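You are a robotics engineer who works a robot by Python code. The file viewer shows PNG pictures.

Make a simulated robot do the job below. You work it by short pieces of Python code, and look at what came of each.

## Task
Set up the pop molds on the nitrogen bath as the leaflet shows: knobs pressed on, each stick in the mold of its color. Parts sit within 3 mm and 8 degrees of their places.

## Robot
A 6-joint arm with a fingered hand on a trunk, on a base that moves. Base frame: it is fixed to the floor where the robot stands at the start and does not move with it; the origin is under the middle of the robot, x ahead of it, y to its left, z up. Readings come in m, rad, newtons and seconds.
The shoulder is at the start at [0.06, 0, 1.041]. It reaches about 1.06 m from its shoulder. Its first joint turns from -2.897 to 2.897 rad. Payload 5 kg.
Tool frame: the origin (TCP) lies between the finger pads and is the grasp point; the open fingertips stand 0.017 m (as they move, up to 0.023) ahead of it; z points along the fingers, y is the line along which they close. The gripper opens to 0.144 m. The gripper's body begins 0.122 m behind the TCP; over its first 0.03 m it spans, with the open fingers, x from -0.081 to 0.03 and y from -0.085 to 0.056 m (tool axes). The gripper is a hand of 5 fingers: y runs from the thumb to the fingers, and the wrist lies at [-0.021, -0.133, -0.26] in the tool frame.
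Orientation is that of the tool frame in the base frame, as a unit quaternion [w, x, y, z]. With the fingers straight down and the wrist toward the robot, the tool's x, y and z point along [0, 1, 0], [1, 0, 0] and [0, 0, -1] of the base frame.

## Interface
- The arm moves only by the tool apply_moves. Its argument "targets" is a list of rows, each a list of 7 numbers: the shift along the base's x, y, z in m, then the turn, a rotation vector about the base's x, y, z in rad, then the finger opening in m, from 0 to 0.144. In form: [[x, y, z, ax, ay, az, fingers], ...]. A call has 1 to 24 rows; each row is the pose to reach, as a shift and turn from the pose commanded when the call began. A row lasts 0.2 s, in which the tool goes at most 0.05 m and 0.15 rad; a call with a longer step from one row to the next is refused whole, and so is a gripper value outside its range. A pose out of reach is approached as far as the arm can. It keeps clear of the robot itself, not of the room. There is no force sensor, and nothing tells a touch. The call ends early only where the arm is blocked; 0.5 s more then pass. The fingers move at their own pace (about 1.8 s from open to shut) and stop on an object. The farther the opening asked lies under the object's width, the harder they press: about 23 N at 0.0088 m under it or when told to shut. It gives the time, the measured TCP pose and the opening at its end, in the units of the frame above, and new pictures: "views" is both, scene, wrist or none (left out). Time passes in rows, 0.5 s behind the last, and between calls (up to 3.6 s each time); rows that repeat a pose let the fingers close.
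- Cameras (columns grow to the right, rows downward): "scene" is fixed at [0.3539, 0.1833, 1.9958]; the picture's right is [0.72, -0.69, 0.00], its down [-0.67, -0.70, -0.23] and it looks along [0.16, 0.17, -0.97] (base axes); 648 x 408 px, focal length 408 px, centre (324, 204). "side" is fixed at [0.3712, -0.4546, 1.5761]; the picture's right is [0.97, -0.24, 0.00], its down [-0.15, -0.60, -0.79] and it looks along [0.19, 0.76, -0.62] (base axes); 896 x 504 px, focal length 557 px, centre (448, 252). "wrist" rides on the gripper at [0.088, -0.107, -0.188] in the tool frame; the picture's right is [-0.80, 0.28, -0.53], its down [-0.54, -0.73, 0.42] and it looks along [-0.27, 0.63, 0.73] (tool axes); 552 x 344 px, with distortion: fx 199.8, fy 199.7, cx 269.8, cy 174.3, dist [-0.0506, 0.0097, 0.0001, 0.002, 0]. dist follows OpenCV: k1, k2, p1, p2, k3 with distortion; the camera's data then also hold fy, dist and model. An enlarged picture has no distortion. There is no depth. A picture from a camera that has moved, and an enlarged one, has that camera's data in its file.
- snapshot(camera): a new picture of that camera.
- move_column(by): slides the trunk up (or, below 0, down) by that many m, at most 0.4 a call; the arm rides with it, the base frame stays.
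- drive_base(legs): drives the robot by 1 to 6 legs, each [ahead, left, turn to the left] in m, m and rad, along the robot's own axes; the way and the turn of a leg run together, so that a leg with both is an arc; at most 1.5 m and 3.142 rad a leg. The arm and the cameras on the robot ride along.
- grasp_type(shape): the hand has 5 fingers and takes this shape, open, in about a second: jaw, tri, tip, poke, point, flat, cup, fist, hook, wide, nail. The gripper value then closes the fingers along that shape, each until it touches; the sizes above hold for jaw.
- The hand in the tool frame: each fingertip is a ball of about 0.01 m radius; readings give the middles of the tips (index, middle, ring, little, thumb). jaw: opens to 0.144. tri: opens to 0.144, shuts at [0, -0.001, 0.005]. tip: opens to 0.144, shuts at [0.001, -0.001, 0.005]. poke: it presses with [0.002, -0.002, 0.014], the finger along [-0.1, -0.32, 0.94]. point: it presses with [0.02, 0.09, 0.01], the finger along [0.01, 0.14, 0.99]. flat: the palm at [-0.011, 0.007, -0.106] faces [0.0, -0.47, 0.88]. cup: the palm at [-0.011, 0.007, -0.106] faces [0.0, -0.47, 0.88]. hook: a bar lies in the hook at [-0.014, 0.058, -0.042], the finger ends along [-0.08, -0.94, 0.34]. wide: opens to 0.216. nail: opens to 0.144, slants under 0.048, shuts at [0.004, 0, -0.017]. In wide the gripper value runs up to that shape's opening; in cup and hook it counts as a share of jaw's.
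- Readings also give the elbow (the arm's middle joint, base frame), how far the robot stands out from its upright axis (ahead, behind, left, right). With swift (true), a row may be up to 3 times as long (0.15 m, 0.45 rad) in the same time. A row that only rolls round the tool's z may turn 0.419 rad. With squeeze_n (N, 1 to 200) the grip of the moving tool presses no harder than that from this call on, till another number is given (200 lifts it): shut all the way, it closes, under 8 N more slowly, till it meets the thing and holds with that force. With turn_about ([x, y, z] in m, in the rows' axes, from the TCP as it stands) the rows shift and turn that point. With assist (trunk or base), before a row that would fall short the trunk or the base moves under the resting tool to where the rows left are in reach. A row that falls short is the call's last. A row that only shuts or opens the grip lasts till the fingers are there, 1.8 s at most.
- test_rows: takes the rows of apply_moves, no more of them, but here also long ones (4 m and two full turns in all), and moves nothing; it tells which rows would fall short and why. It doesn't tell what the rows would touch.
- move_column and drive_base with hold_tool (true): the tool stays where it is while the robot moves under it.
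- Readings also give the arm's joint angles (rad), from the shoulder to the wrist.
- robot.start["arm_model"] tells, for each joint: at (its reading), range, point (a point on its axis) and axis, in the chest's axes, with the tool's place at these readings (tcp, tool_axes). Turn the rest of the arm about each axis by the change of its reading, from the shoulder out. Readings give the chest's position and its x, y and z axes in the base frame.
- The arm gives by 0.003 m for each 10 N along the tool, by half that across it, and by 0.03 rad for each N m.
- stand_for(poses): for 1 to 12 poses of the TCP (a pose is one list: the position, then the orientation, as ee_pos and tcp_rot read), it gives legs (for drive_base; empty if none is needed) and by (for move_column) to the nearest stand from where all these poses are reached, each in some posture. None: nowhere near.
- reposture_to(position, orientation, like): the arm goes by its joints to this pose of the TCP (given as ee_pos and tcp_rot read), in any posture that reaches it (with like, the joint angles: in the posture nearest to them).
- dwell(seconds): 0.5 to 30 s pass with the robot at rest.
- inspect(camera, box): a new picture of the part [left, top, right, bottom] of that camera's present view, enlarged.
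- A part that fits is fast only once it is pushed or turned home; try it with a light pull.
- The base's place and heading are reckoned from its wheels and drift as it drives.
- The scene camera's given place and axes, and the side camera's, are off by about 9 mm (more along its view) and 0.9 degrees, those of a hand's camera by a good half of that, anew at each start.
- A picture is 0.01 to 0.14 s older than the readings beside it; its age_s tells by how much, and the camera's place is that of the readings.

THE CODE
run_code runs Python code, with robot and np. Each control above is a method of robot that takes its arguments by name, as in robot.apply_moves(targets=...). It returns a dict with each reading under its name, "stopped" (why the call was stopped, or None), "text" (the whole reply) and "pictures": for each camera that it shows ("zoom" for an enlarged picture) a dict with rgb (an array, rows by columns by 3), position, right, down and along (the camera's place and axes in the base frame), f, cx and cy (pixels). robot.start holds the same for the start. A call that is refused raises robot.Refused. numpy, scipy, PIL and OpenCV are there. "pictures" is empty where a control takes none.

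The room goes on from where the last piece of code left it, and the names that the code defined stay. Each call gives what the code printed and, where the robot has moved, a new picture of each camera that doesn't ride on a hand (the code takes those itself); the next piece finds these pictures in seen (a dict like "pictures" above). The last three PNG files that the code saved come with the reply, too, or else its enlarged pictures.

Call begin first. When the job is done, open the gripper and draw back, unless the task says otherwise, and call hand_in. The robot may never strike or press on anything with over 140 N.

Request:
begin()

```text
The code runs in /workdir/runs/start0.
time: 0.0
ee_pos: [0.1043, 0.4437, 1.1391]
tcp_rot: [-0.001, 0.707, 0.708, 0.0]
gripper_width: 0.1436
shape: jaw
fingertips: [[0.0088, 0.0813, 0.0045], [-0.0161, 0.082, 0.0062], [-0.0391, 0.0829, -0.0002], [-0.0605, 0.0803, -0.0255], [0.0001, -0.0834, 0.0035]]
joint angles: [-1.777, -0.059, 0.0, 1.719, -1.285, 1.986, 1.134]
elbow: [0.0554, 0.0203, 1.3973]
trunk travel left (down, up): [-0.45, 0.14]
robot x, y, heading: [0.0028, 0.0003, -0.002]
stands out: [0.319, 0.319, 0.549, 0.319]
chest position: [-0.0007, 0.0004, 1.0417]
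chest axes: [[1.0, 0.0, 0.0005], [0.0, 1.0, -0.0014], [-0.0005, 0.0014, 1.0]]
at 0 s; pictures: scene, side
```

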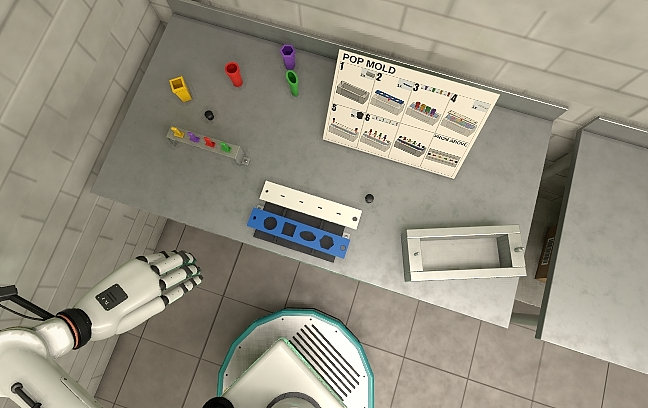

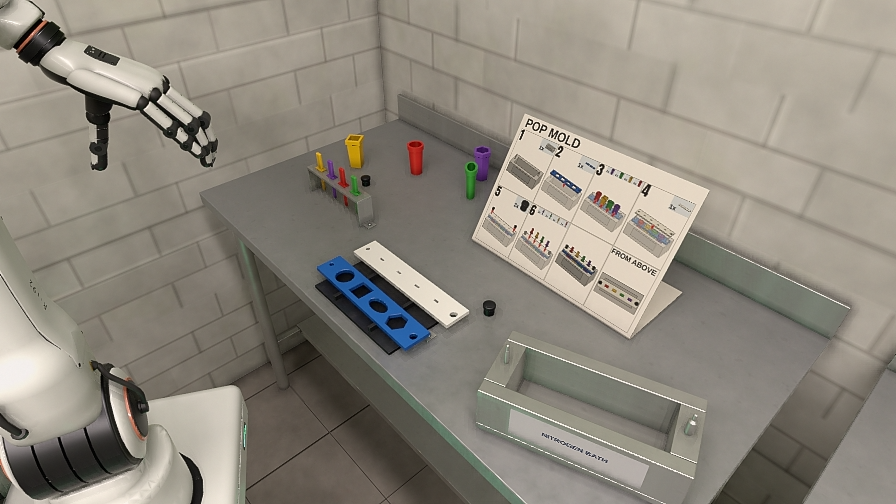

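```python
from PIL import Image
import cv2
print(robot.start.keys())
print(robot.start['arm_model'])
def save(p,name):
    Image.fromarray(p['rgb'] if isinstance(p,dict) else p).save(name)
r=robot.inspect(camera='side',box=[465,105,720,345]); save(r['pictures']['zoom'],'a.png'); print({k:(v if k!='rgb' else v.shape) for k,v in r['pictures']['zoom'].items()})
r=robot.inspect(camera='scene',box=[315,40,510,185]); save(r['pictures']['zoom'],'b.png'); print(r['text'])
```

```text
dict_keys(['stopped', 'text', 'time', 'ee_pos', 'tcp_rot', 'gripper_width', 'shape', 'fingertips', 'joint angles', 'elbow', 'trunk travel left (down, up)', 'robot x, y, heading', 'stands out', 'chest position', 'chest axes', 'pictures', 'arm_model'])
{'at': [-1.77675, -0.06021, 0.0, 1.7188, -1.28456, 1.98584, 1.13464], 'range': [[-2.86234, 2.86234], [-1.46608, 2.05949], [0.0, 0.0], [0.03491, 2.56563], [-2.86234, 2.86234], [-2.86234, 2.86234], [-3.00197, 3.00197]], 'point': [[0.0604, -0.0012, -0.1714], [0.0605, -0.0015, 0.0002], [0.0618, -0.0079, 0.1061], [0.057, 0.0154, 0.3557], [0.0296, 0.1468, 0.3834], [-0.0273, 0.4188, 0.3593], [0.0148, 0.4189, 0.3034]], 'axis': [[-0.0005, 0.0014, -1.0], [-0.9789, -0.2045, 0.0002], [0.0, 0.0, 0.0], [-0.9789, -0.2045, 0.0002], [-0.2038, 0.9752, -0.0861], [-0.3268, 0.3677, -0.8706], [0.6008, 0.0014, -0.7994]], 'slides': [False, False, False, False, False, False, False], 'tcp': [0.1057, 0.4406, 0.099], 'tool_axes': [[0.0003, 1.0, 0.002], [1.0, -0.0003, -0.0013], [-0.0013, 0.002, -1.0]]}
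{'position': array([ 0.3712, -0.4546,  1.5761]), 'right': array([ 0.9701, -0.2426,  0.    ]), 'down': array([-0.1499, -0.5996, -0.7861]), 'along': array([ 0.1907,  0.7626, -0.6181]), 'f': 1169.1, 'cx': 144.6, 'cy': 308.7, 'age_s': 0.054, 'rgb': (504, 896, 3)}
2.81 times; it has an f, cx and cy of its own
at 0 s; pictures: a.png, b.png
```

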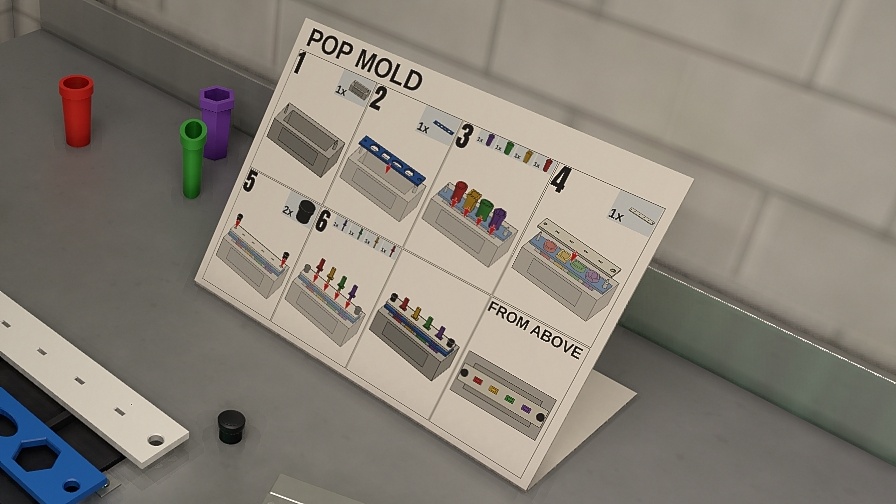

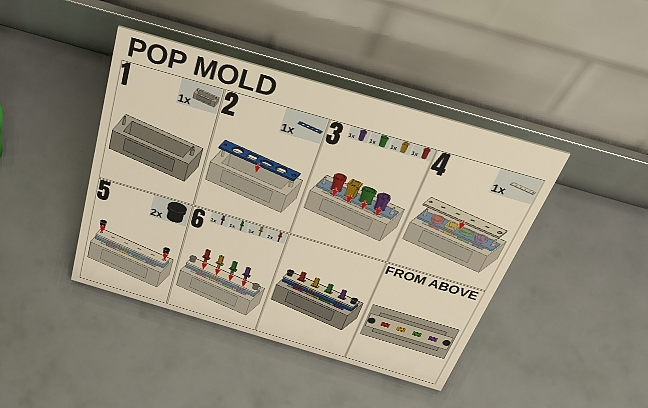

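```python
def zoom(cam,box,name=None):
    r=robot.inspect(camera=cam,box=[int(b) for b in box]); p=r['pictures']['zoom']
    if name: save(p,name)
    return p
zoom('side',[495,135,644,219],'a.png')
zoom('side',[560,175,709,259],'b.png')
zoom('side',[470,195,619,279],'c.png')
```

```text
at 0 s; pictures: a.png, b.png, c.png
```

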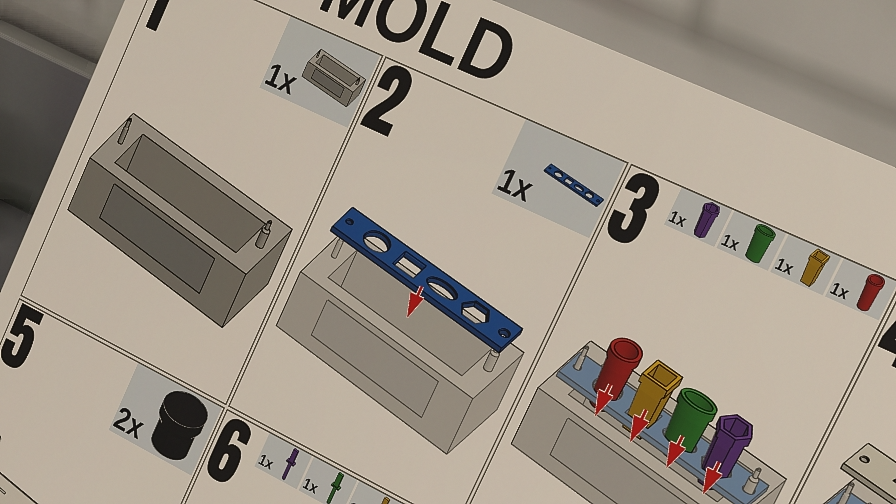

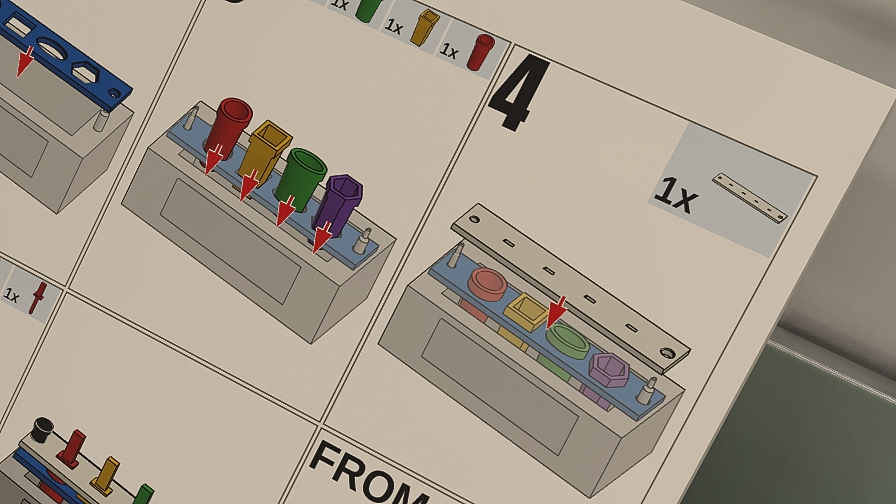

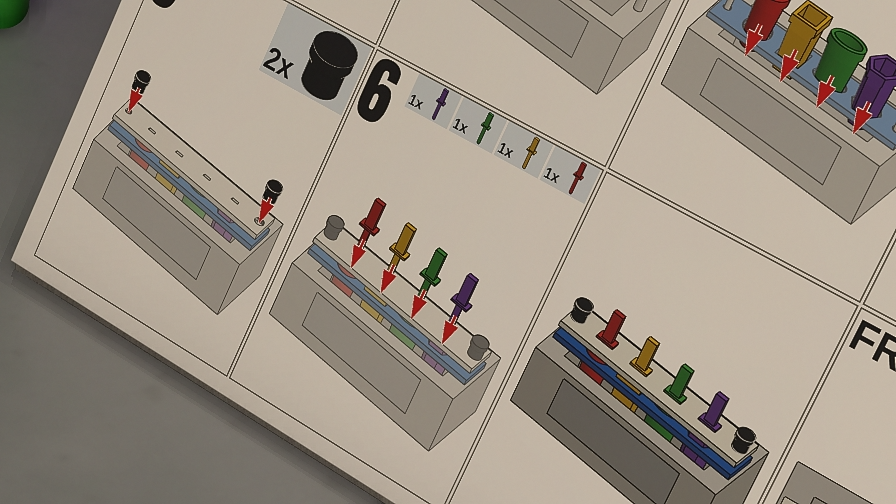

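```python
zoom('side',[305,235,515,360],'a.png')
zoom('side',[460,325,730,500],'b.png')
zoom('side',[295,125,505,235],'c.png')
```

```text
at 0 s; pictures: a.png, b.png, c.png
```

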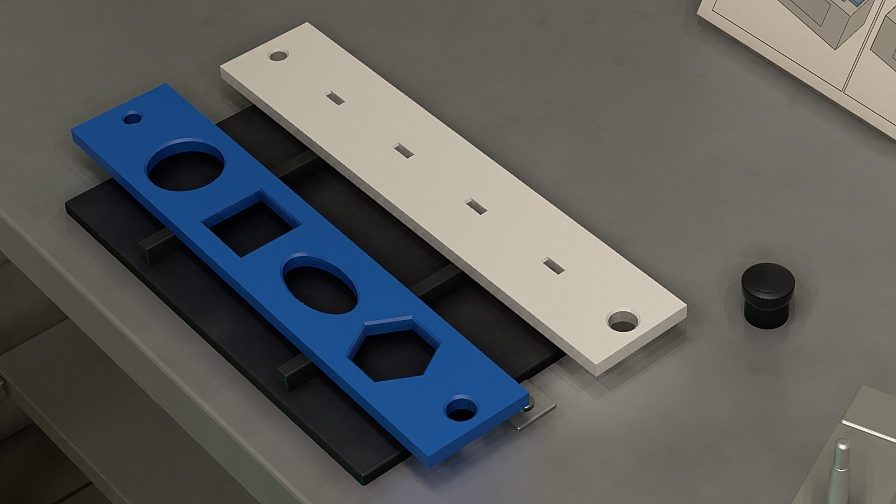

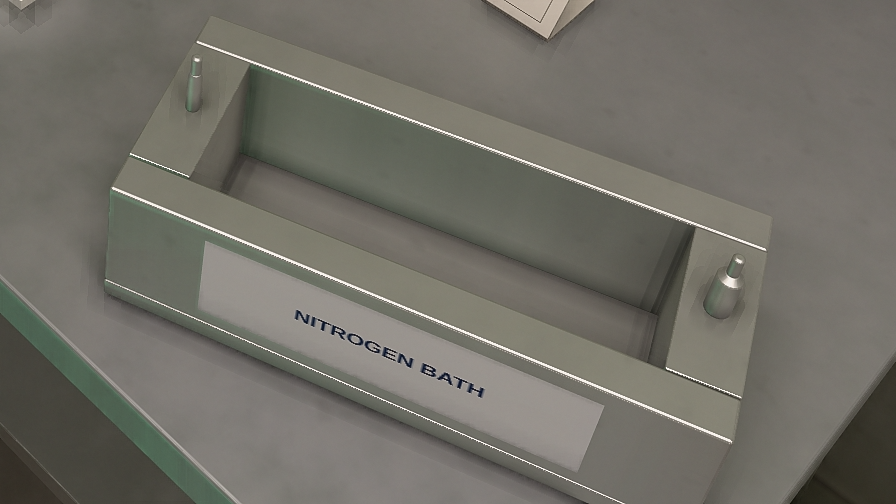

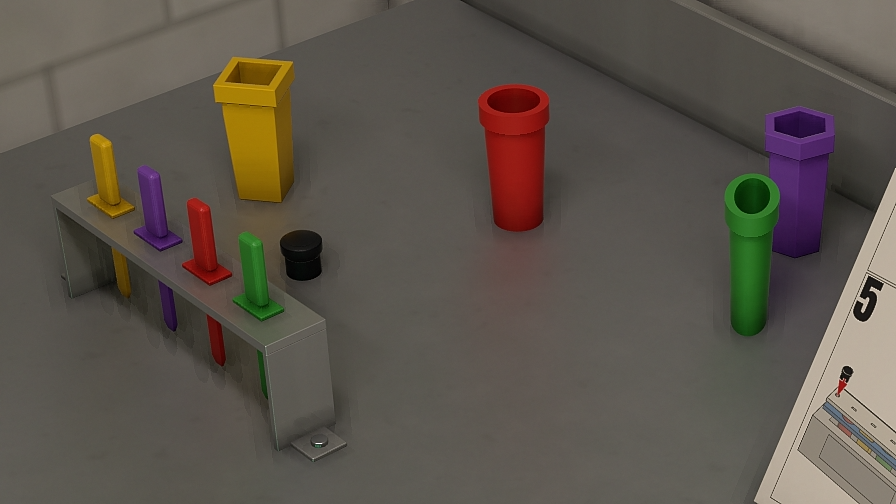

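```python
zoom('scene',[235,170,385,270],'a.png')
zoom('scene',[390,205,540,300],'b.png')
zoom('scene',[150,35,320,175],'c.png')
```

```text
at 0 s; pictures: a.png, b.png, c.png
```

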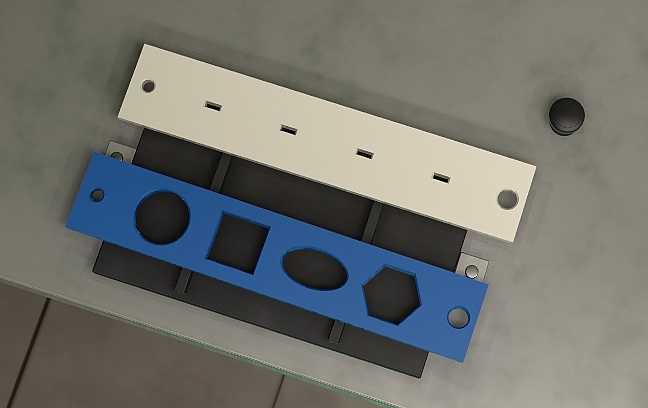

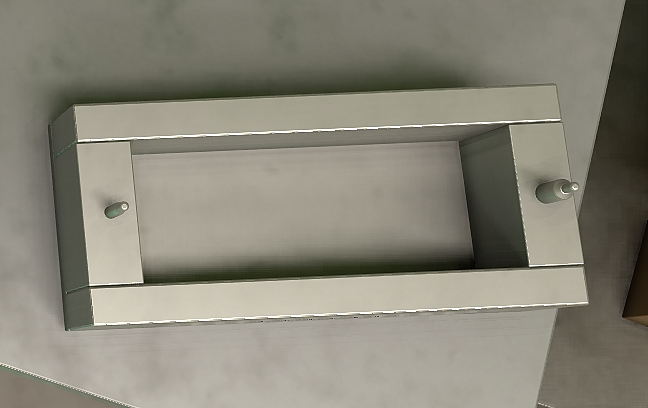

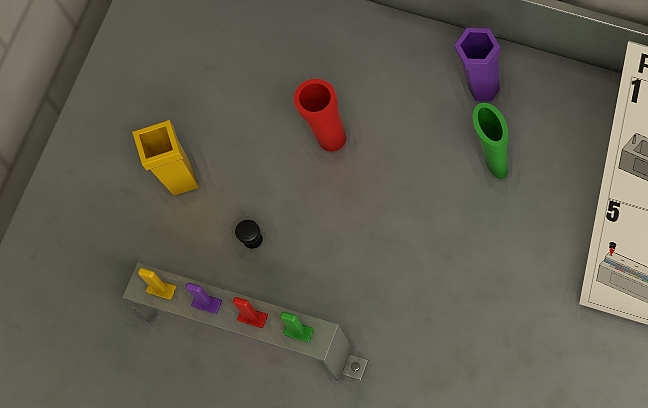

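```python
from scipy.spatial.transform import Rotation as Rot
from scipy.optimize import least_squares
np.set_printoptions(precision=4,suppress=True,linewidth=160)
def ray(p,uv):
    d=np.array(p['along'])+np.array(p['right'])*(uv[0]-p['cx'])/p['f']+np.array(p['down'])*(uv[1]-p['cy'])/p['f']
    return np.array(p['position']),d/np.linalg.norm(d)
def tri(*obs):
    A=np.zeros((3,3));b=np.zeros(3);rs=[]
    for p,uv in obs:
        o,d=ray(p,uv);M=np.eye(3)-np.outer(d,d);A+=M;b+=M@o;rs.append((o,M))
    X=np.linalg.solve(A,b)
    return X,[round(float(np.linalg.norm(M@(X-o))),4) for o,M in rs]
def onz(p,uv,z):
    o,d=ray(p,uv);return o+d*(z-o[2])/d[2]
def proj(p,X):
    v=np.array(X)-np.array(p['position'])
    return np.array([p['cx']+p['f']*(v@p['right'])/(v@p['along']),p['cy']+p['f']*(v@p['down'])/(v@p['along'])])
S1=zoom('side',[305,235,515,360]);S2=zoom('side',[460,325,730,500]);S3=zoom('side',[295,125,505,235])
T1=zoom('scene',[235,170,385,270]);T2=zoom('scene',[390,205,540,300]);T3=zoom('scene',[150,35,320,175])
for n,a,ua,b,ub in [('blue small',S1,(132,118),T1,(97,195)),('blue big',S1,(461,407),T1,(458,317)),
 ('blue c1',S1,(72,129),T1,(66,226)),('blue c2',S1,(165,83),T1,(94,152)),('blue c3',S1,(528,393),T1,(488,284)),('blue c4',S1,(429,456),T1,(463,361)),
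 ('white small',S1,(278,55),T1,(148,86)),('white big',S1,(623,320),T1,(508,199)),
 ('w c1',S1,(220,67),T1,(118,117)),('w c2',S1,(306,22),T1,(145,44)),('w c3',S1,(687,305),T1,(536,166)),('w c4',S1,(596,364),T1,(513,242)),
 ('knob1',S1,(768,278),T1,(567,113)),
 ('pinL top',S2,(196,58),T2,(125,206)),('pinR top',S2,(739,258),T2,(575,187)),
 ('bath c',S2,(211,17),T2,(75,105)),('bath c',S2,(772,217),T2,(556,84)),('bath c',S2,(732,441),T2,(588,303)),('bath c',S2,(112,188),T2,(94,325)),
 ('yellow',S3,(255,72),T3,(155,141)),('red',S3,(514,99),T3,(316,96)),('purple',S3,(800,122),T3,(477,45)),('green',S3,(752,193),T3,(490,122)),('knob2',S3,(301,241),T3,(248,232)),
 ('sy',S3,(99,137),T3,(144,271)),('sp',S3,(148,168),T3,(191,286)),('sr',S3,(198,201),T3,(239,300)),('sg',S3,(250,235),T3,(287,316)),('screw',S3,(319,439),T3,(355,367))]:
    print(n,*tri((a,ua),(b,ub)))
r=robot.snapshot(camera='wrist'); save(r['pictures']['wrist'],'a.png'); print({k:(v if k!='rgb' else v.shape) for k,v in r['pictures']['wrist'].items()})
```

```text
blue small [0.3622 0.4959 0.8217] [0.0093, 0.0093]
blue big [0.4898 0.2543 0.8171] [0.0078, 0.0078]
blue c1 [0.3311 0.4943 0.8217] [0.0095, 0.0095]
blue c2 [0.3819 0.5211 0.8222] [0.0092, 0.0092]
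blue c3 [0.5218 0.2565 0.816 ] [0.0078, 0.0078]
blue c4 [0.4705 0.2296 0.8157] [0.008, 0.008]
white small [0.4436 0.5309 0.8223] [0.0086, 0.0086]
white big [0.5757 0.2903 0.8179] [0.0074, 0.0074]
w c1 [0.412  0.5288 0.8216] [0.009, 0.009]
w c2 [0.463  0.5559 0.8233] [0.0089, 0.0089]
w c3 [0.6081 0.2937 0.8169] [0.007, 0.007]
w c4 [0.5562 0.2656 0.8174] [0.0074, 0.0074]
knob1 [0.6534 0.3066 0.8127] [0.0071, 0.0071]
pinL top [0.6124 0.1007 0.9227] [0.0061, 0.0061]
pinR top [ 0.8241 -0.0831  0.9191] [0.0034, 0.0034]
bath c [0.6465 0.1642 0.8818] [0.0063, 0.0063]
bath c [ 0.8843 -0.0416  0.8783] [0.0039, 0.0039]
bath c [ 0.7924 -0.1467  0.8752] [0.0036, 0.0036]
bath c [0.5543 0.0597 0.88  ] [0.0063, 0.0063]
yellow [0.4687 0.9494 0.8843] [0.0081, 0.0081]
red [0.622  0.8733 0.8848] [0.0084, 0.0084]
purple [0.7855 0.8016 0.8844] [0.0067, 0.0067]
green [0.7341 0.7268 0.8827] [0.0073, 0.0073]
knob2 [0.4787 0.8399 0.8216] [0.0087, 0.0087]
sy [0.3679 0.8266 0.9145] [0.0089, 0.0089]
sp [0.3918 0.7828 0.9143] [0.0081, 0.0081]
sr [0.416  0.7396 0.9134] [0.0083, 0.0083]
sg [0.4394 0.6945 0.9139] [0.0077, 0.0077]
screw [0.4627 0.654  0.8016] [0.0085, 0.0085]
{'position': array([-0.0018,  0.5319,  1.326 ]), 'right': array([ 0.2847, -0.7953,  0.5352]), 'down': array([-0.7262, -0.5434, -0.4212]), 'along': array([ 0.6258, -0.2687, -0.7322]), 'f': 199.8, 'cx': 269.8, 'cy': 174.3, 'fy': 199.7, 'dist': array([-0.0506,  0.0097,  0.0001,  0.002 ,  0.    ]), 'model': 'radial', 'age_s': 0.032, 'rgb': (344, 552, 3)}
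at 0 s; pictures: a.png
```

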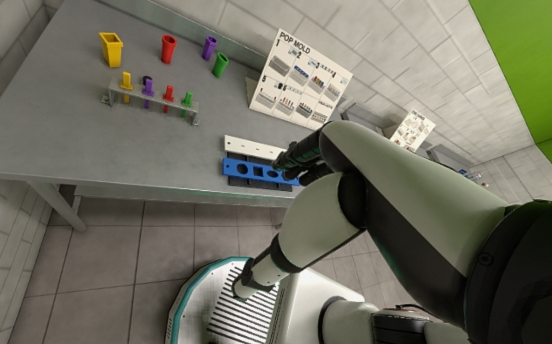

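```python
import time
sc=robot.start['pictures']['scene']; sd=robot.start['pictures']['side']
for uv in [(92,190),(508,327),(553,118),(172,12)]:
    print(onz(sc,uv,0.795))
for uv in [(202,195),(520,500),(400,117)]:
    print(onz(sd,uv,0.795))
def quat(R): 
    q=Rot.from_matrix(R).as_quat(); return [q[3],q[0],q[1],q[2]]
def Rq(q): return Rot.from_quat([q[1],q[2],q[3],q[0]]).as_matrix()
def Rdown(yaw,pitch=0,roll=0):
    # yaw (deg): heading of tool y ; pitch>0: fingers lean forward (toward +y of tool)
    R0=np.array([[0,1,0],[1,0,0],[0,0,-1.]]).T
    return Rot.from_euler('z',yaw,degrees=True).as_matrix()@R0@Rot.from_euler('xy',[-pitch,roll],degrees=True).as_matrix()
print(Rdown(0,20))
poses=[[0.469,0.949,0.88]+quat(Rdown(55)),[0.622,0.873,0.88]+quat(Rdown(45)),[0.785,0.80,0.88]+quat(Rdown(45)),[0.734,0.727,0.88]+quat(Rdown(45)),
[0.824,-0.083,0.93]+quat(Rdown(0)),[0.72,0.01,0.9]+quat(Rdown(49)),[0.426,0.375,0.82]+quat(Rdown(28)),[0.368,0.827,0.9]+quat(Rdown(28))]
print(robot.stand_for(poses=poses))
zoom('side',[150,200,500,504],'a.png');zoom('scene',[80,200,420,408],'b.png')
```

```text
[0.0726 0.9111 0.795 ]
[ 0.6791 -0.2274  0.795 ]
[1.2725 0.0872 0.795 ]
[0.6445 1.2325 0.795 ]
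[0.0477 0.8983 0.795 ]
[ 0.5724 -0.0802  0.795 ]
[0.6332 1.2428 0.795 ]
[[ 0.      0.9397  0.342 ]
 [ 1.      0.      0.    ]
 [ 0.      0.342  -0.9397]]
{'stopped': None, 'text': 'legs: None\nby: None', 'legs': None, 'by': None, 'pictures': {}}
at 0 s; pictures: scene, side, a.png, b.png
```

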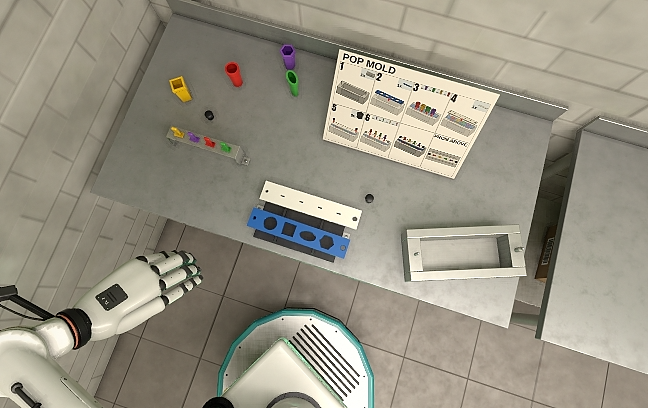

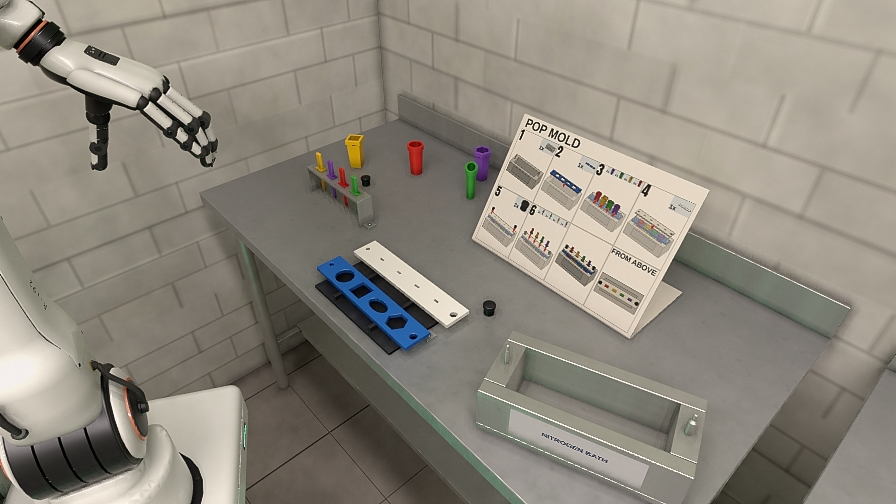

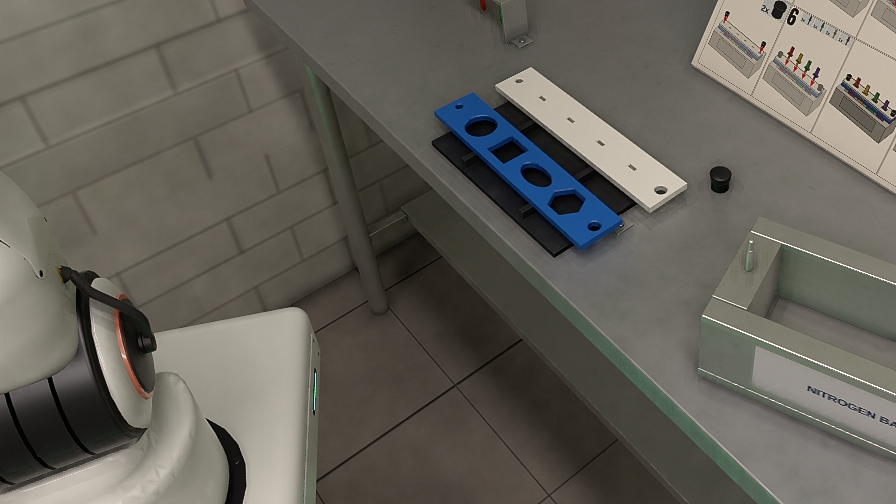

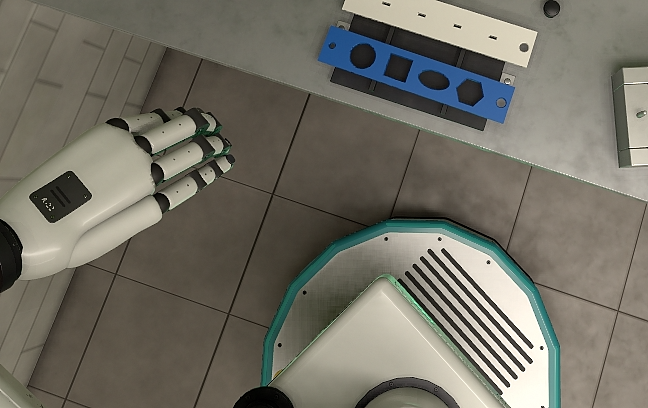

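```python
AM=robot.start['arm_model']
q0=np.array(AM['at']);PT=np.array(AM['point']);AX=np.array(AM['axis']);RG=np.array(AM['range'])
R_t0=np.array(AM['tool_axes']).T;p_t0=np.array(AM['tcp'])
J=[0,1,3,4,5,6]
def fk(q,full=False):
    R=np.eye(3);t=np.zeros(3);pts=[]
    for i in range(7):
        pts.append(R@PT[i]+t)
        if i==2: continue
        Ri=Rot.from_rotvec(AX[i]/np.linalg.norm(AX[i])*(q[i]-q0[i])).as_matrix()
        t=t+R@(PT[i]-Ri@PT[i]);R=R@Ri
    return (R@p_t0+t,R@R_t0,pts) if full else (R@p_t0+t,R@R_t0)
def ik(p,R,qi):
    def f(x):
        q=np.zeros(7);q[J]=x;a,b=fk(q)
        return np.r_[a-p,0.3*Rot.from_matrix(b@R.T).as_rotvec()]
    s=least_squares(f,np.clip(np.array(qi)[J],RG[J,0]+1e-3,RG[J,1]-1e-3),bounds=(RG[J,0],RG[J,1]))
    q=np.zeros(7);q[J]=s.x;return q,np.linalg.norm(s.fun)
th=np.radians(28.3);U=np.array([np.sin(th),-np.cos(th),0]);V=np.array([np.cos(th),np.sin(th),0])
tg={'yel':([0.469,0.949,0.88],60),'red':([0.622,0.873,0.88],50),'pur':([0.785,0.80,0.88],40),'grn':([0.734,0.727,0.88],45),
'pinR':([0.824,-0.083,0.93],0),'purP':([0.775,-0.04,0.9],49),'bath':([0.72,0.01,0.9],49),'pinL':([0.612,0.1,0.93],49),'blue':([0.426,0.375,0.82],28),'sy':([0.368,0.827,0.9],28),'k1':([0.653,0.307,0.81],28)}
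for u0 in (-0.1,-0.15,-0.2):
  for hd in (28,):
    B=U*u0+V*0.14;Rb=Rot.from_euler('z',hd,degrees=True).as_matrix()
    print('u',u0,'hd',hd,B)
    for n,(p,y) in tg.items():
        pc=Rb.T@(np.array(p)-B-[0,0,1.10]);Rc=Rb.T@Rdown(y)
        qi=np.array([-np.arctan2(pc[1],pc[0]-0.06),0.5,0,1.2,0,1.0,0]);q,e=ik(pc,Rc,qi)
        print('  ',n,q,round(e,4))
print(fk(np.zeros(7),True))
```

```text
u -0.1 hd 28 [0.0759 0.1544 0.    ]
   yel [-0.6563  0.965   0.      1.021  -0.2748  0.5979  0.0306] 0.0
   red [-0.4487  1.0025  0.      0.9528 -0.2393  0.6298 -0.044 ] 0.0
   pur [-0.2504  1.3805  0.      0.2573 -0.3018  1.0028 -0.2133] 0.0
   grn [-0.2047  0.8897  0.      1.1547 -0.0115  0.5286 -0.3195] 0.0
   pinR [ 0.9601  0.6702  0.      1.4     0.389   0.635  -1.0337] 0.0
   purP [ 1.0187  0.8089  0.      1.2426  0.3785  1.275  -2.0941] 0.0
   bath [ 0.9928  0.6126  0.      1.5771  0.4869  1.1343 -2.141 ] 0.0
   pinL [ 0.9341  0.2413  0.      2.0569  0.6016  1.0054 -2.1632] 0.0
   blue [-0.0433  0.1232  0.      2.5656  0.3673 -0.0774 -0.3004] 0.058
   sy [-0.855   0.5818  0.      1.6315 -1.0432  0.7593  1.2764] 0.0
   k1 [ 0.383   0.4201  0.      2.2018  1.877   0.281  -2.3405] 0.0
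u -0.15 hd 28 [0.0522 0.1984 0.    ]
   yel [-0.5974  0.8672  0.      1.1957 -0.1863  0.5029 -0.0445] 0.0
   red [-0.3836  0.929   0.      1.0849 -0.1447  0.5585 -0.1416] 0.0
   pur [-0.1862  1.2265  0.      0.5425 -0.2023  0.846  -0.2552] 0.0
   grn [-0.1319  0.864   0.      1.2001  0.095   0.5189 -0.4701] 0.0
   pinR [ 1.0025  0.7938  0.      1.191   0.3246  0.7439 -1.0444] 0.0
   purP [ 1.0554  0.9545  0.      0.9855  0.2947  1.4068 -2.088 ] 0.0
   bath [ 1.0355  0.7231  0.      1.3907  0.4145  1.2308 -2.1398] 0.0
   pinL [ 0.9937  0.3382  0.      1.92    0.5404  1.078  -2.1852] 0.0
   blue [ 0.1893  0.1296  0.      2.5656  2.0221  0.1633 -2.2788] 0.055
   sy [-0.7941  0.4952  0.      1.7718 -1.0726  0.6758  1.3172] 0.0
   k1 [ 0.4886  0.4582  0.      2.1342  1.6184  0.333  -2.1937] 0.0
u -0.2 hd 28 [0.0284 0.2425 0.    ]
   yel [-0.5334  0.7891  0.      1.3334 -0.0715  0.4328 -0.1658] 0.0
   red [-0.315   0.8737  0.      1.1835 -0.0357  0.5113 -0.2713] 0.0
   pur [-0.1205  1.1719  0.      0.6429 -0.1245  0.7958 -0.3433] 0.0
   grn [-0.0578  0.8502  0.      1.2244  0.1922  0.5279 -0.6225] 0.0
   pinR [ 1.0399  0.9484  0.      0.9215  0.2436  0.8831 -1.0467] 0.0
   purP [ 1.0879  1.1775  0.      0.5816  0.1788  1.6119 -2.0741] 0.0
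   bath [ 1.0727  0.8514  0.      1.1681  0.3377  1.3442 -2.1349] 0.0
   pinL [ 1.0439  0.4396  0.      1.7687  0.479   1.1543 -2.1984] 0.0
   blue [ 0.3996  0.143   0.      2.5656  1.7737  0.3012 -2.2831] 0.0441
   sy [-0.7247  0.4167  0.      1.8947 -1.1033  0.5956  1.3467] 0.0
   k1 [ 0.5834  0.5049  0.      2.0506  1.4047  0.3908 -2.0836] 0.0
(array([0.111 , 0.0185, 1.0523]), array([[ 0.    , -0.7984,  0.6022],
       [ 1.    , -0.0008, -0.0011],
       [ 0.0013,  0.6022,  0.7984]]), [array([ 0.0604, -0.0012, -0.1714]), array([ 0.0604, -0.0014,  0.0002]), array([ 0.0605, -0.0015,  0.1063]), array([ 0.0997, -0.0019,  0.3539]), array([ 0.0606, -0.0021,  0.4853]), array([ 0.0607, -0.0024,  0.7642]), array([ 0.0607, -0.0026,  0.8342])])
at 0 s; pictures: none, as the robot has not moved
```

```python
ST={'r':robot.start,'grip':0.144}
def upd(r):
    if 'ee_pos' in r: ST['r']=r
    if r.get('stopped'): print('STOPPED:',r['stopped'])
    return r
def pose(): 
    r=ST['r'];return np.array(r['ee_pos']),Rq(r['tcp_rot'])
def ypr(R):
    R0=np.array([[0,1,0],[1,0,0],[0,0,-1.]]).T
    e=Rot.from_matrix(R@R0.T).as_euler('ZYX',degrees=True);return e
def show():
    r=ST['r'];p,R=pose();print('t',r['time'],'p',p,'ypr',ypr(R).round(2),'w',r['gripper_width'],'q',np.round(r['joint angles'],2),'chest',np.round(r['chest position'],4))
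CMD={'p':pose()[0],'R':pose()[1]}
def rows_to(p,R,grip,v,w):
    dp=np.array(p)-CMD['p'];rv=Rot.from_matrix(R@CMD['R'].T).as_rotvec()
    n=max(1,int(np.ceil(max(np.linalg.norm(dp)/v,np.linalg.norm(rv)/w)-1e-9)))
    return dp,rv,n
def goto(p=None,R=None,grip=None,v=0.03,w=0.1,hold=1,quiet=False,**kw):
    p=CMD['p'].copy() if p is None else np.array(p,float);R=CMD['R'] if R is None else R
    if grip is not None: ST['grip']=grip
    while True:
        dp,rv,n=rows_to(p,R,grip,v,w);m=min(n,24-hold)
        rows=[[*(dp*k/n),*(rv*k/n),ST['grip']] for k in range(1,m+1)]
        if m==n: rows+= [rows[-1]]*hold
        rows=[[float(x) for x in r] for r in rows]
        r=upd(robot.apply_moves(targets=rows,**kw))
        if r['stopped']:
            print(r['text']);CMD['p'],CMD['R']=pose();show();raise RuntimeError('stopped')
        CMD['p']=CMD['p']+dp*m/n;CMD['R']=Rot.from_rotvec(rv*m/n).as_matrix()@CMD['R']
        if m==n: break
    if not quiet: show()
    return r
def rel(d,**kw): return goto(CMD['p']+np.array(d),**kw)
def test(p,R):
    dp=np.array(p)-CMD['p'];rv=Rot.from_matrix(R@CMD['R'].T).as_rotvec()
    print(robot.test_rows(targets=[[float(x) for x in [*dp,*rv,ST['grip']]]])['text'])
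def qnow(): return np.array(ST['r']['joint angles'])
def chest():
    r=ST['r'];return np.array(r['chest position']),np.array(r['chest axes']).T
def ikpath(wps,n=6,verbose=True):
    c,C=chest();q=qnow();p,R=CMD['p'],CMD['R']
    for p2,R2 in wps:
        p2=np.array(p2);rv=Rot.from_matrix(R2@R.T).as_rotvec()
        for k in range(1,n+1):
            pk=p+(p2-p)*k/n;Rk=Rot.from_rotvec(rv*k/n).as_matrix()@R
            q,e=ik(C.T@(pk-c),C.T@Rk,q)
            if verbose: print(pk,q.round(2),round(e,4))
        p,R=p2,R2
ikpath([([0.38,0.38,1.08],Rdown(28)),([0.426,0.375,0.82],Rdown(28)),([0.426,0.375,1.0],Rdown(28)),([0.72,0.01,1.0],Rdown(49)),([0.72,0.01,0.88],Rdown(49))],4)
test([0.38,0.38,1.08],Rdown(28))
```

```text
[0.1732 0.4278 1.1243] [-1.61 -0.17  0.    1.86 -1.17  1.7   1.06] 0.0
[0.2422 0.4118 1.1096] [-1.41 -0.24  0.    1.97 -1.04  1.42  0.93] 0.0
[0.3111 0.3959 1.0948] [-1.18 -0.26  0.    2.02 -0.87  1.15  0.72] 0.0
[0.38 0.38 1.08] [-0.95 -0.23  0.    2.03 -0.63  0.92  0.42] 0.0
[0.3915 0.3788 1.015 ] [-0.93 -0.17  0.    2.13 -0.64  0.73  0.54] 0.0
[0.403  0.3775 0.95  ] [-0.9  -0.08  0.    2.21 -0.71  0.54  0.72] 0.0
[0.4145 0.3762 0.885 ] [-0.87  0.05  0.    2.26 -0.91  0.37  1.01] 0.0
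[0.426 0.375 0.82 ] [-0.85  0.2   0.    2.28 -1.43  0.25  1.59] 0.0
[0.426 0.375 0.865] [-0.85  0.1   0.    2.26 -1.    0.31  1.12] 0.0
[0.426 0.375 0.91 ] [-0.85  0.02  0.    2.22 -0.76  0.41  0.82] 0.0
[0.426 0.375 0.955] [-0.85 -0.05  0.    2.17 -0.64  0.53  0.62] 0.0
[0.426 0.375 1.   ] [-0.85 -0.1   0.    2.11 -0.58  0.65  0.48] 0.0
[0.4995 0.2838 1.    ] [-0.52 -0.1   0.    2.11 -0.07  0.57 -0.26] 0.0
[0.573  0.1925 1.    ] [-0.22  0.01  0.    1.99  0.3   0.7  -0.96] 0.0
[0.6465 0.1013 1.    ] [ 0.01  0.21  0.    1.75  0.39  0.92 -1.38] 0.0
[0.72 0.01 1.  ] [ 0.17  0.47  0.    1.4   0.32  1.19 -1.63] 0.0
[0.72 0.01 0.97] [ 0.17  0.49  0.    1.44  0.37  1.13 -1.66] 0.0
[0.72 0.01 0.94] [ 0.17  0.51  0.    1.48  0.42  1.07 -1.69] 0.0
[0.72 0.01 0.91] [ 0.17  0.54  0.    1.51  0.47  1.02 -1.73] 0.0
[0.72 0.01 0.88] [ 0.17  0.58  0.    1.53  0.52  0.97 -1.77] 0.0
every row is in reach
fingertips at the last pose, as now bent (base frame): [[0.448, 0.425, 1.075], [0.461, 0.403, 1.074], [0.472, 0.383, 1.08], [0.48, 0.363, 1.106], [0.308, 0.34, 1.077]]
at 0 s; pictures: scene, side
```

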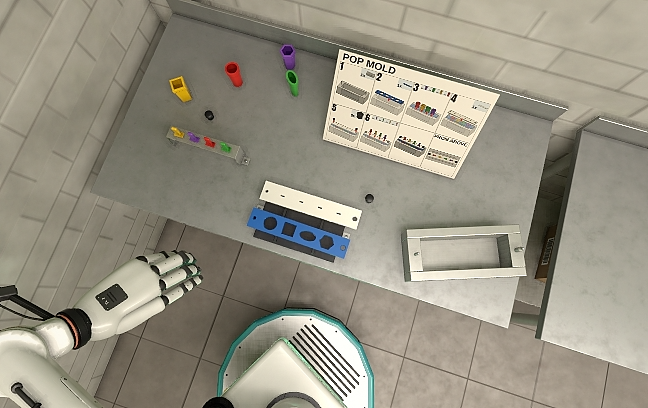

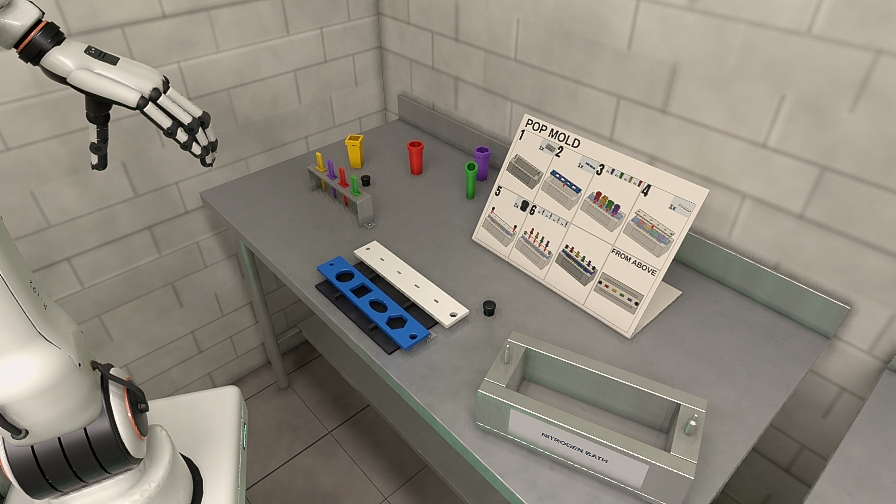

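```python
CAM0={'scene':sc,'side':sd}
SZ={'scene':(648,408),'side':(896,504),'wrist':(552,344)}
def zat(cam,X,k=6,name=None,uv=None):
    if uv is None: uv=proj(CAM0[cam],X)
    W,H=SZ[cam];w,h=W/k,H/k
    l=int(np.clip(round(uv[0]-w/2),0,W-w));t=int(np.clip(round(uv[1]-h/2),0,H-h))
    p=zoom(cam,[l,t,l+int(np.ceil(w)),t+int(np.ceil(h))],name);p['cam']=cam;return p
REF={}
spots={'blueL':[0.39,0.45,0.82],'blueR':[0.47,0.29,0.82],'whiteL':[0.47,0.49,0.82],'whiteR':[0.57,0.31,0.82],'knob1':[0.65,0.3,0.81],'pinL':[0.61,0.1,0.89],'pinR':[0.82,-0.08,0.89],'yel':[0.47,0.92,0.85],'red':[0.62,0.87,0.85],'pg':[0.76,0.76,0.85],'sticks':[0.405,0.76,0.86]}
for n,X in spots.items():
    for c in ('side','scene'): REF[n,c]=zat(c,X)
save(REF['pinL','side'],'a.png');save(REF['pinR','side'],'b.png');save(REF['sticks','side'],'c.png')
print(REF['pinL','side']['f'],REF['pinL','scene']['f'])
```

```text
3325.5 2449.6
at 0 s; pictures: a.png, b.png, c.png
```

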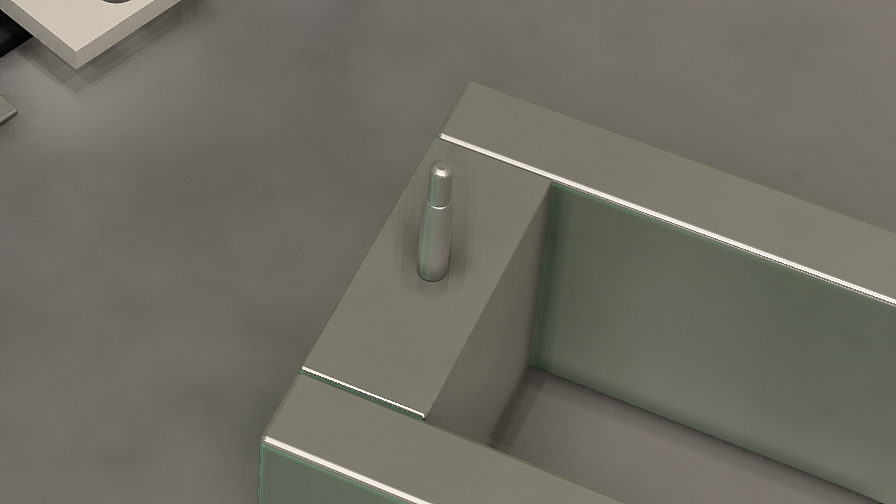

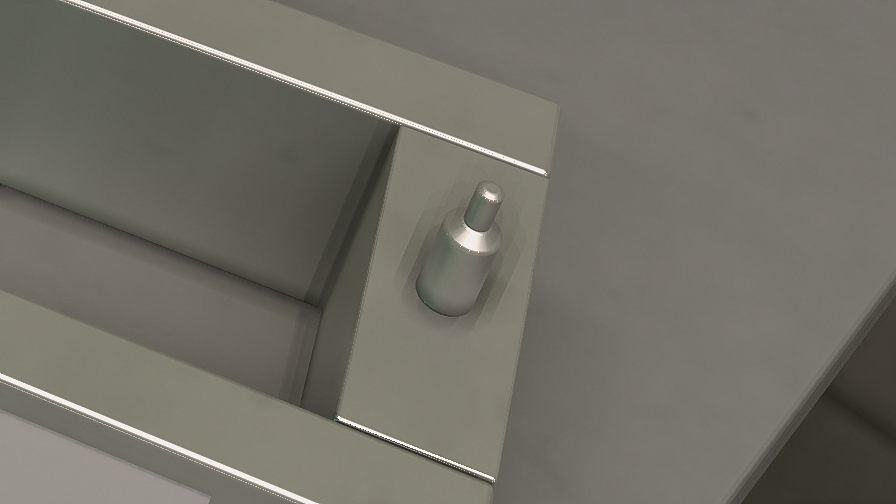

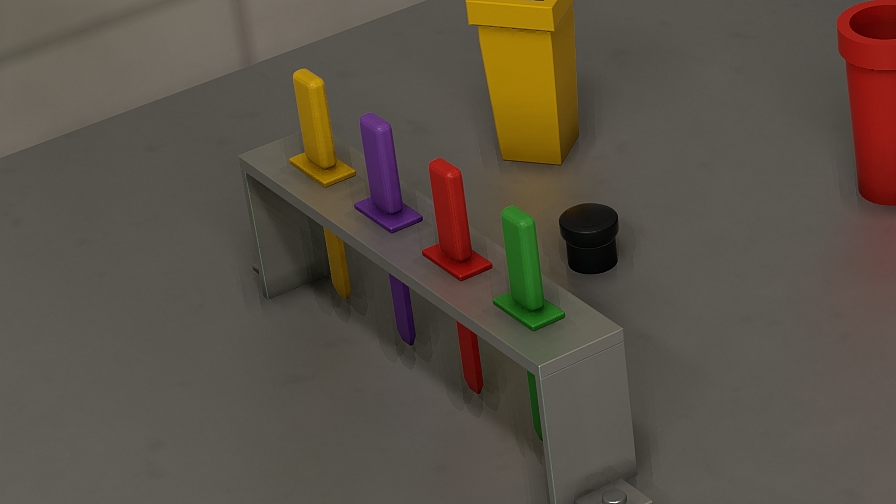

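```python
goto([0.38,0.38,1.08],Rdown(28))
r=robot.snapshot(camera='wrist');save(r['pictures']['wrist'],'a.png')
w=zoom('wrist',[180,60,456,232],'b.png');print({k:(v if k!='rgb' else v.shape) for k,v in w.items()})
```

```text
t 3.3 p [0.3803 0.3788 1.0792] ypr [27.9  -0.06 -0.1 ] w 0.1438 q [-0.95 -0.23  0.    2.03 -0.64  0.92  0.42] chest [0.0002 0.0017 1.0406]
{'position': array([0.244 , 0.4059, 1.268 ]), 'right': array([ 0.6216, -0.57  ,  0.5374]), 'down': array([-0.3846, -0.8197, -0.4244]), 'along': array([ 0.6824,  0.0572, -0.7287]), 'f': 384.0, 'cx': 177.9, 'cy': 230.8, 'age_s': 0.055, 'rgb': (347, 552, 3)}
at 3 s; pictures: scene, side, a.png, b.png
```

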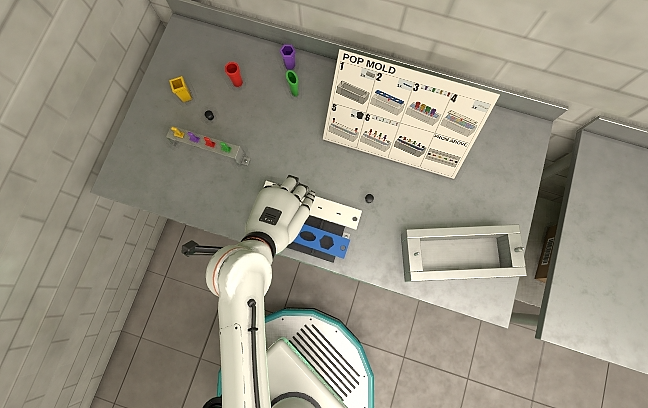

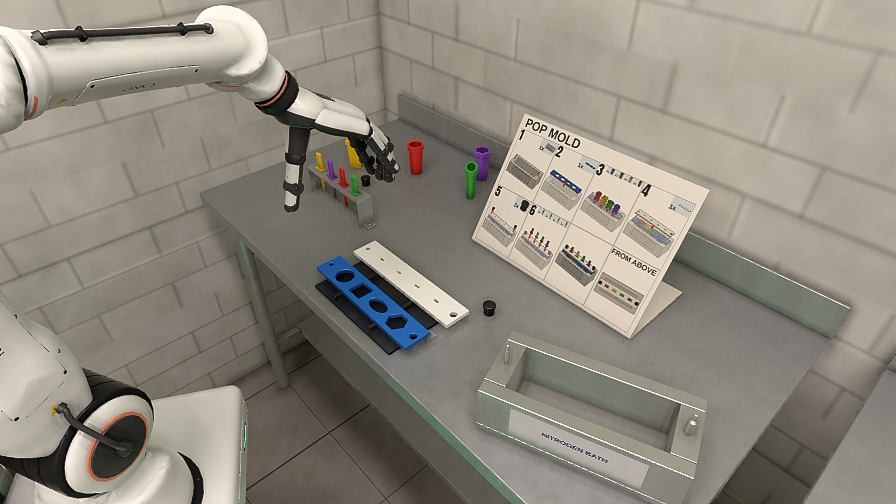

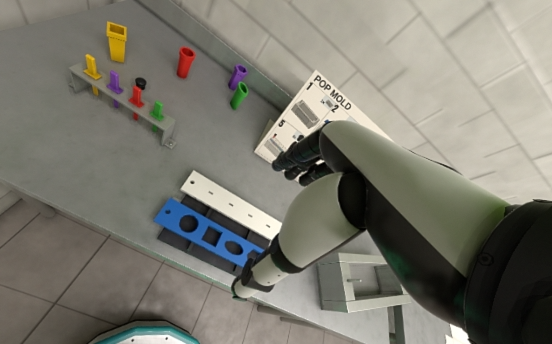

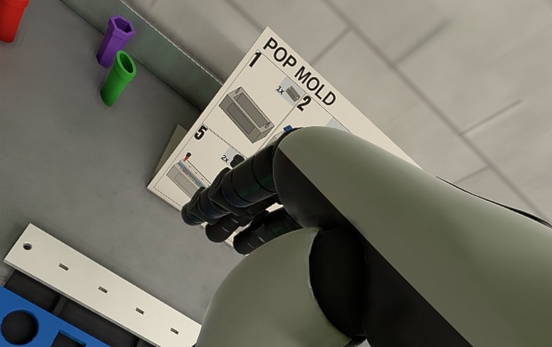

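```python
F0={'scene':408.,'side':557.,'wrist':199.8}
def big(cam,box,k):
    W,H=SZ[cam];w,h=int(W/k),int(H/k);l,t,r_,b=[int(round(x)) for x in box]
    l=max(l,0);t=max(t,0);r_=min(r_,W);b=min(b,H)
    nx=max(1,int(np.ceil((r_-l-w)/(w*0.85)))+1);ny=max(1,int(np.ceil((b-t-h)/(h*0.85)))+1)
    xs=np.linspace(l,r_-w,nx) if nx>1 else [np.clip((l+r_-w)/2,0,W-w)];ys=np.linspace(t,b-h,ny) if ny>1 else [np.clip((t+b-h)/2,0,H-h)]
    tiles=[zoom(cam,[int(x),int(y),int(x)+w,int(y)+h]) for y in ys for x in xs]
    if len(tiles)==1:
        o=dict(tiles[0])
    else:
        f=F0[cam]*k
        x0=min(-p['cx']/p['f']*f for p in tiles);x1=max((p['rgb'].shape[1]-p['cx'])/p['f']*f for p in tiles)
        y0=min(-p['cy']/p['f']*f for p in tiles);y1=max((p['rgb'].shape[0]-p['cy'])/p['f']*f for p in tiles)
        Wn,Hn=int(x1-x0),int(y1-y0);acc=np.zeros((Hn,Wn,3),np.float32);ws=np.zeros((Hn,Wn),np.float32)
        for p in tiles:
            s=f/p['f'];hh,ww=p['rgb'].shape[:2]
            M=np.array([[s,0,(0.5-p['cx'])*s-x0-0.5],[0,s,(0.5-p['cy'])*s-y0-0.5]])
            wt=np.minimum.outer(np.minimum(np.arange(hh)+1,hh-np.arange(hh)),np.minimum(np.arange(ww)+1,ww-np.arange(ww))).astype(np.float32)**2
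            wt=cv2.warpAffine(wt,M,(Wn,Hn));acc+=cv2.warpAffine(p['rgb'].astype(np.float32),M,(Wn,Hn),flags=cv2.INTER_CUBIC,borderMode=cv2.BORDER_REPLICATE)*wt[...,None];ws+=wt
        o=dict(tiles[0]);o.update(rgb=np.clip(acc/np.maximum(ws,1e-6)[...,None],0,255).astype(np.uint8),f=f,cx=-x0,cy=-y0)
    o['cam']=cam;o['tp'],o['tR']=pose();o['r']={k_:v for k_,v in ST['r'].items() if k_!='pictures'}
    return o
t0=time.time();w=big('wrist',[100,40,460,330],3);print(time.time()-t0,w['rgb'].shape);save(w,'a.png')
CAL=[w]
```

```text
7.524776935577393 (922, 1147, 3)
at 3 s; pictures: a.png
```

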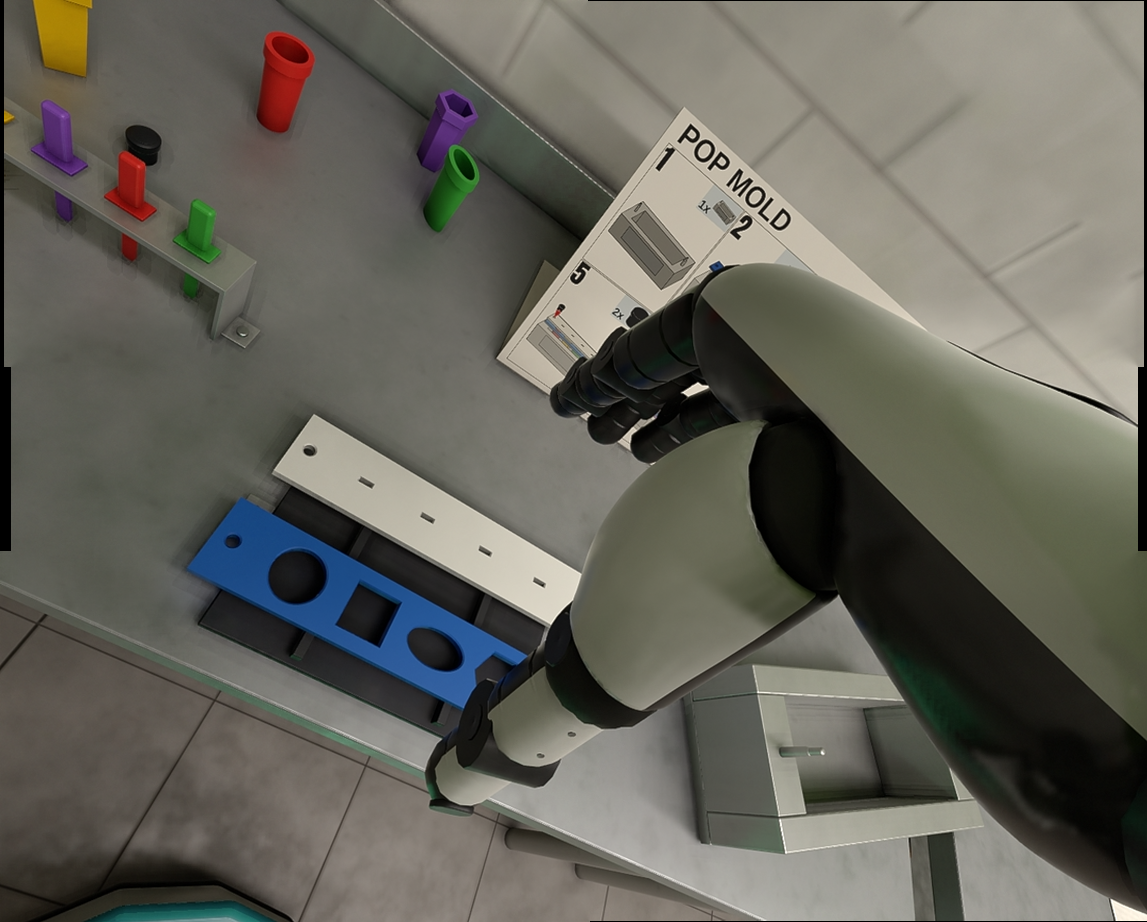

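```python
cp=[([0.36,0.55,1.08],Rdown(-5)),([0.5,0.22,0.98],Rdown(20)),([0.55,0.05,1.10],Rdown(-15)),([0.7,-0.2,1.06],Rdown(5)),([0.78,-0.12,1.04],Rdown(49)),([0.62,0.12,1.12],Rdown(45,15))]
ikpath(cp,2)
```

```text
[0.37  0.465 1.08 ] [-1.16  0.02  0.    1.77 -0.95  1.21  0.86] 0.0
[0.36 0.55 1.08] [-1.28  0.33  0.    1.38 -1.12  1.58  1.03] 0.0
[0.43  0.385 1.03 ] [-0.97 -0.05  0.    1.97 -0.9   1.    0.9 ] 0.0
[0.5  0.22 0.98] [-0.45 -0.18  0.    2.23 -0.27  0.52  0.07] 0.0
[0.525 0.135 1.04 ] [-0.31 -0.26  0.    2.15 -0.47  0.74  0.25] 0.0
[0.55 0.05 1.1 ] [-0.18 -0.25  0.    2.   -0.61  0.97  0.35] 0.0
[ 0.625 -0.075  1.08 ] [ 0.19 -0.03  0.    1.83 -0.11  0.81 -0.38] 0.0
[ 0.7  -0.2   1.06] [ 0.43  0.32  0.    1.45  0.15  0.97 -0.97] 0.0
[ 0.74 -0.16  1.05] [ 0.4   0.51  0.    1.2   0.22  1.23 -1.4 ] 0.0
[ 0.78 -0.12  1.04] [ 0.35  0.79  0.    0.78  0.13  1.61 -1.75] 0.0
[0.7  0.   1.08] [ 0.25  0.32  0.    1.45  0.42  1.26 -1.7 ] 0.0
[0.62 0.12 1.12] [ 0.08 -0.03  0.    1.84  0.62  1.02 -1.57] 0.0
at 3 s; pictures: none, as the robot has not moved
```

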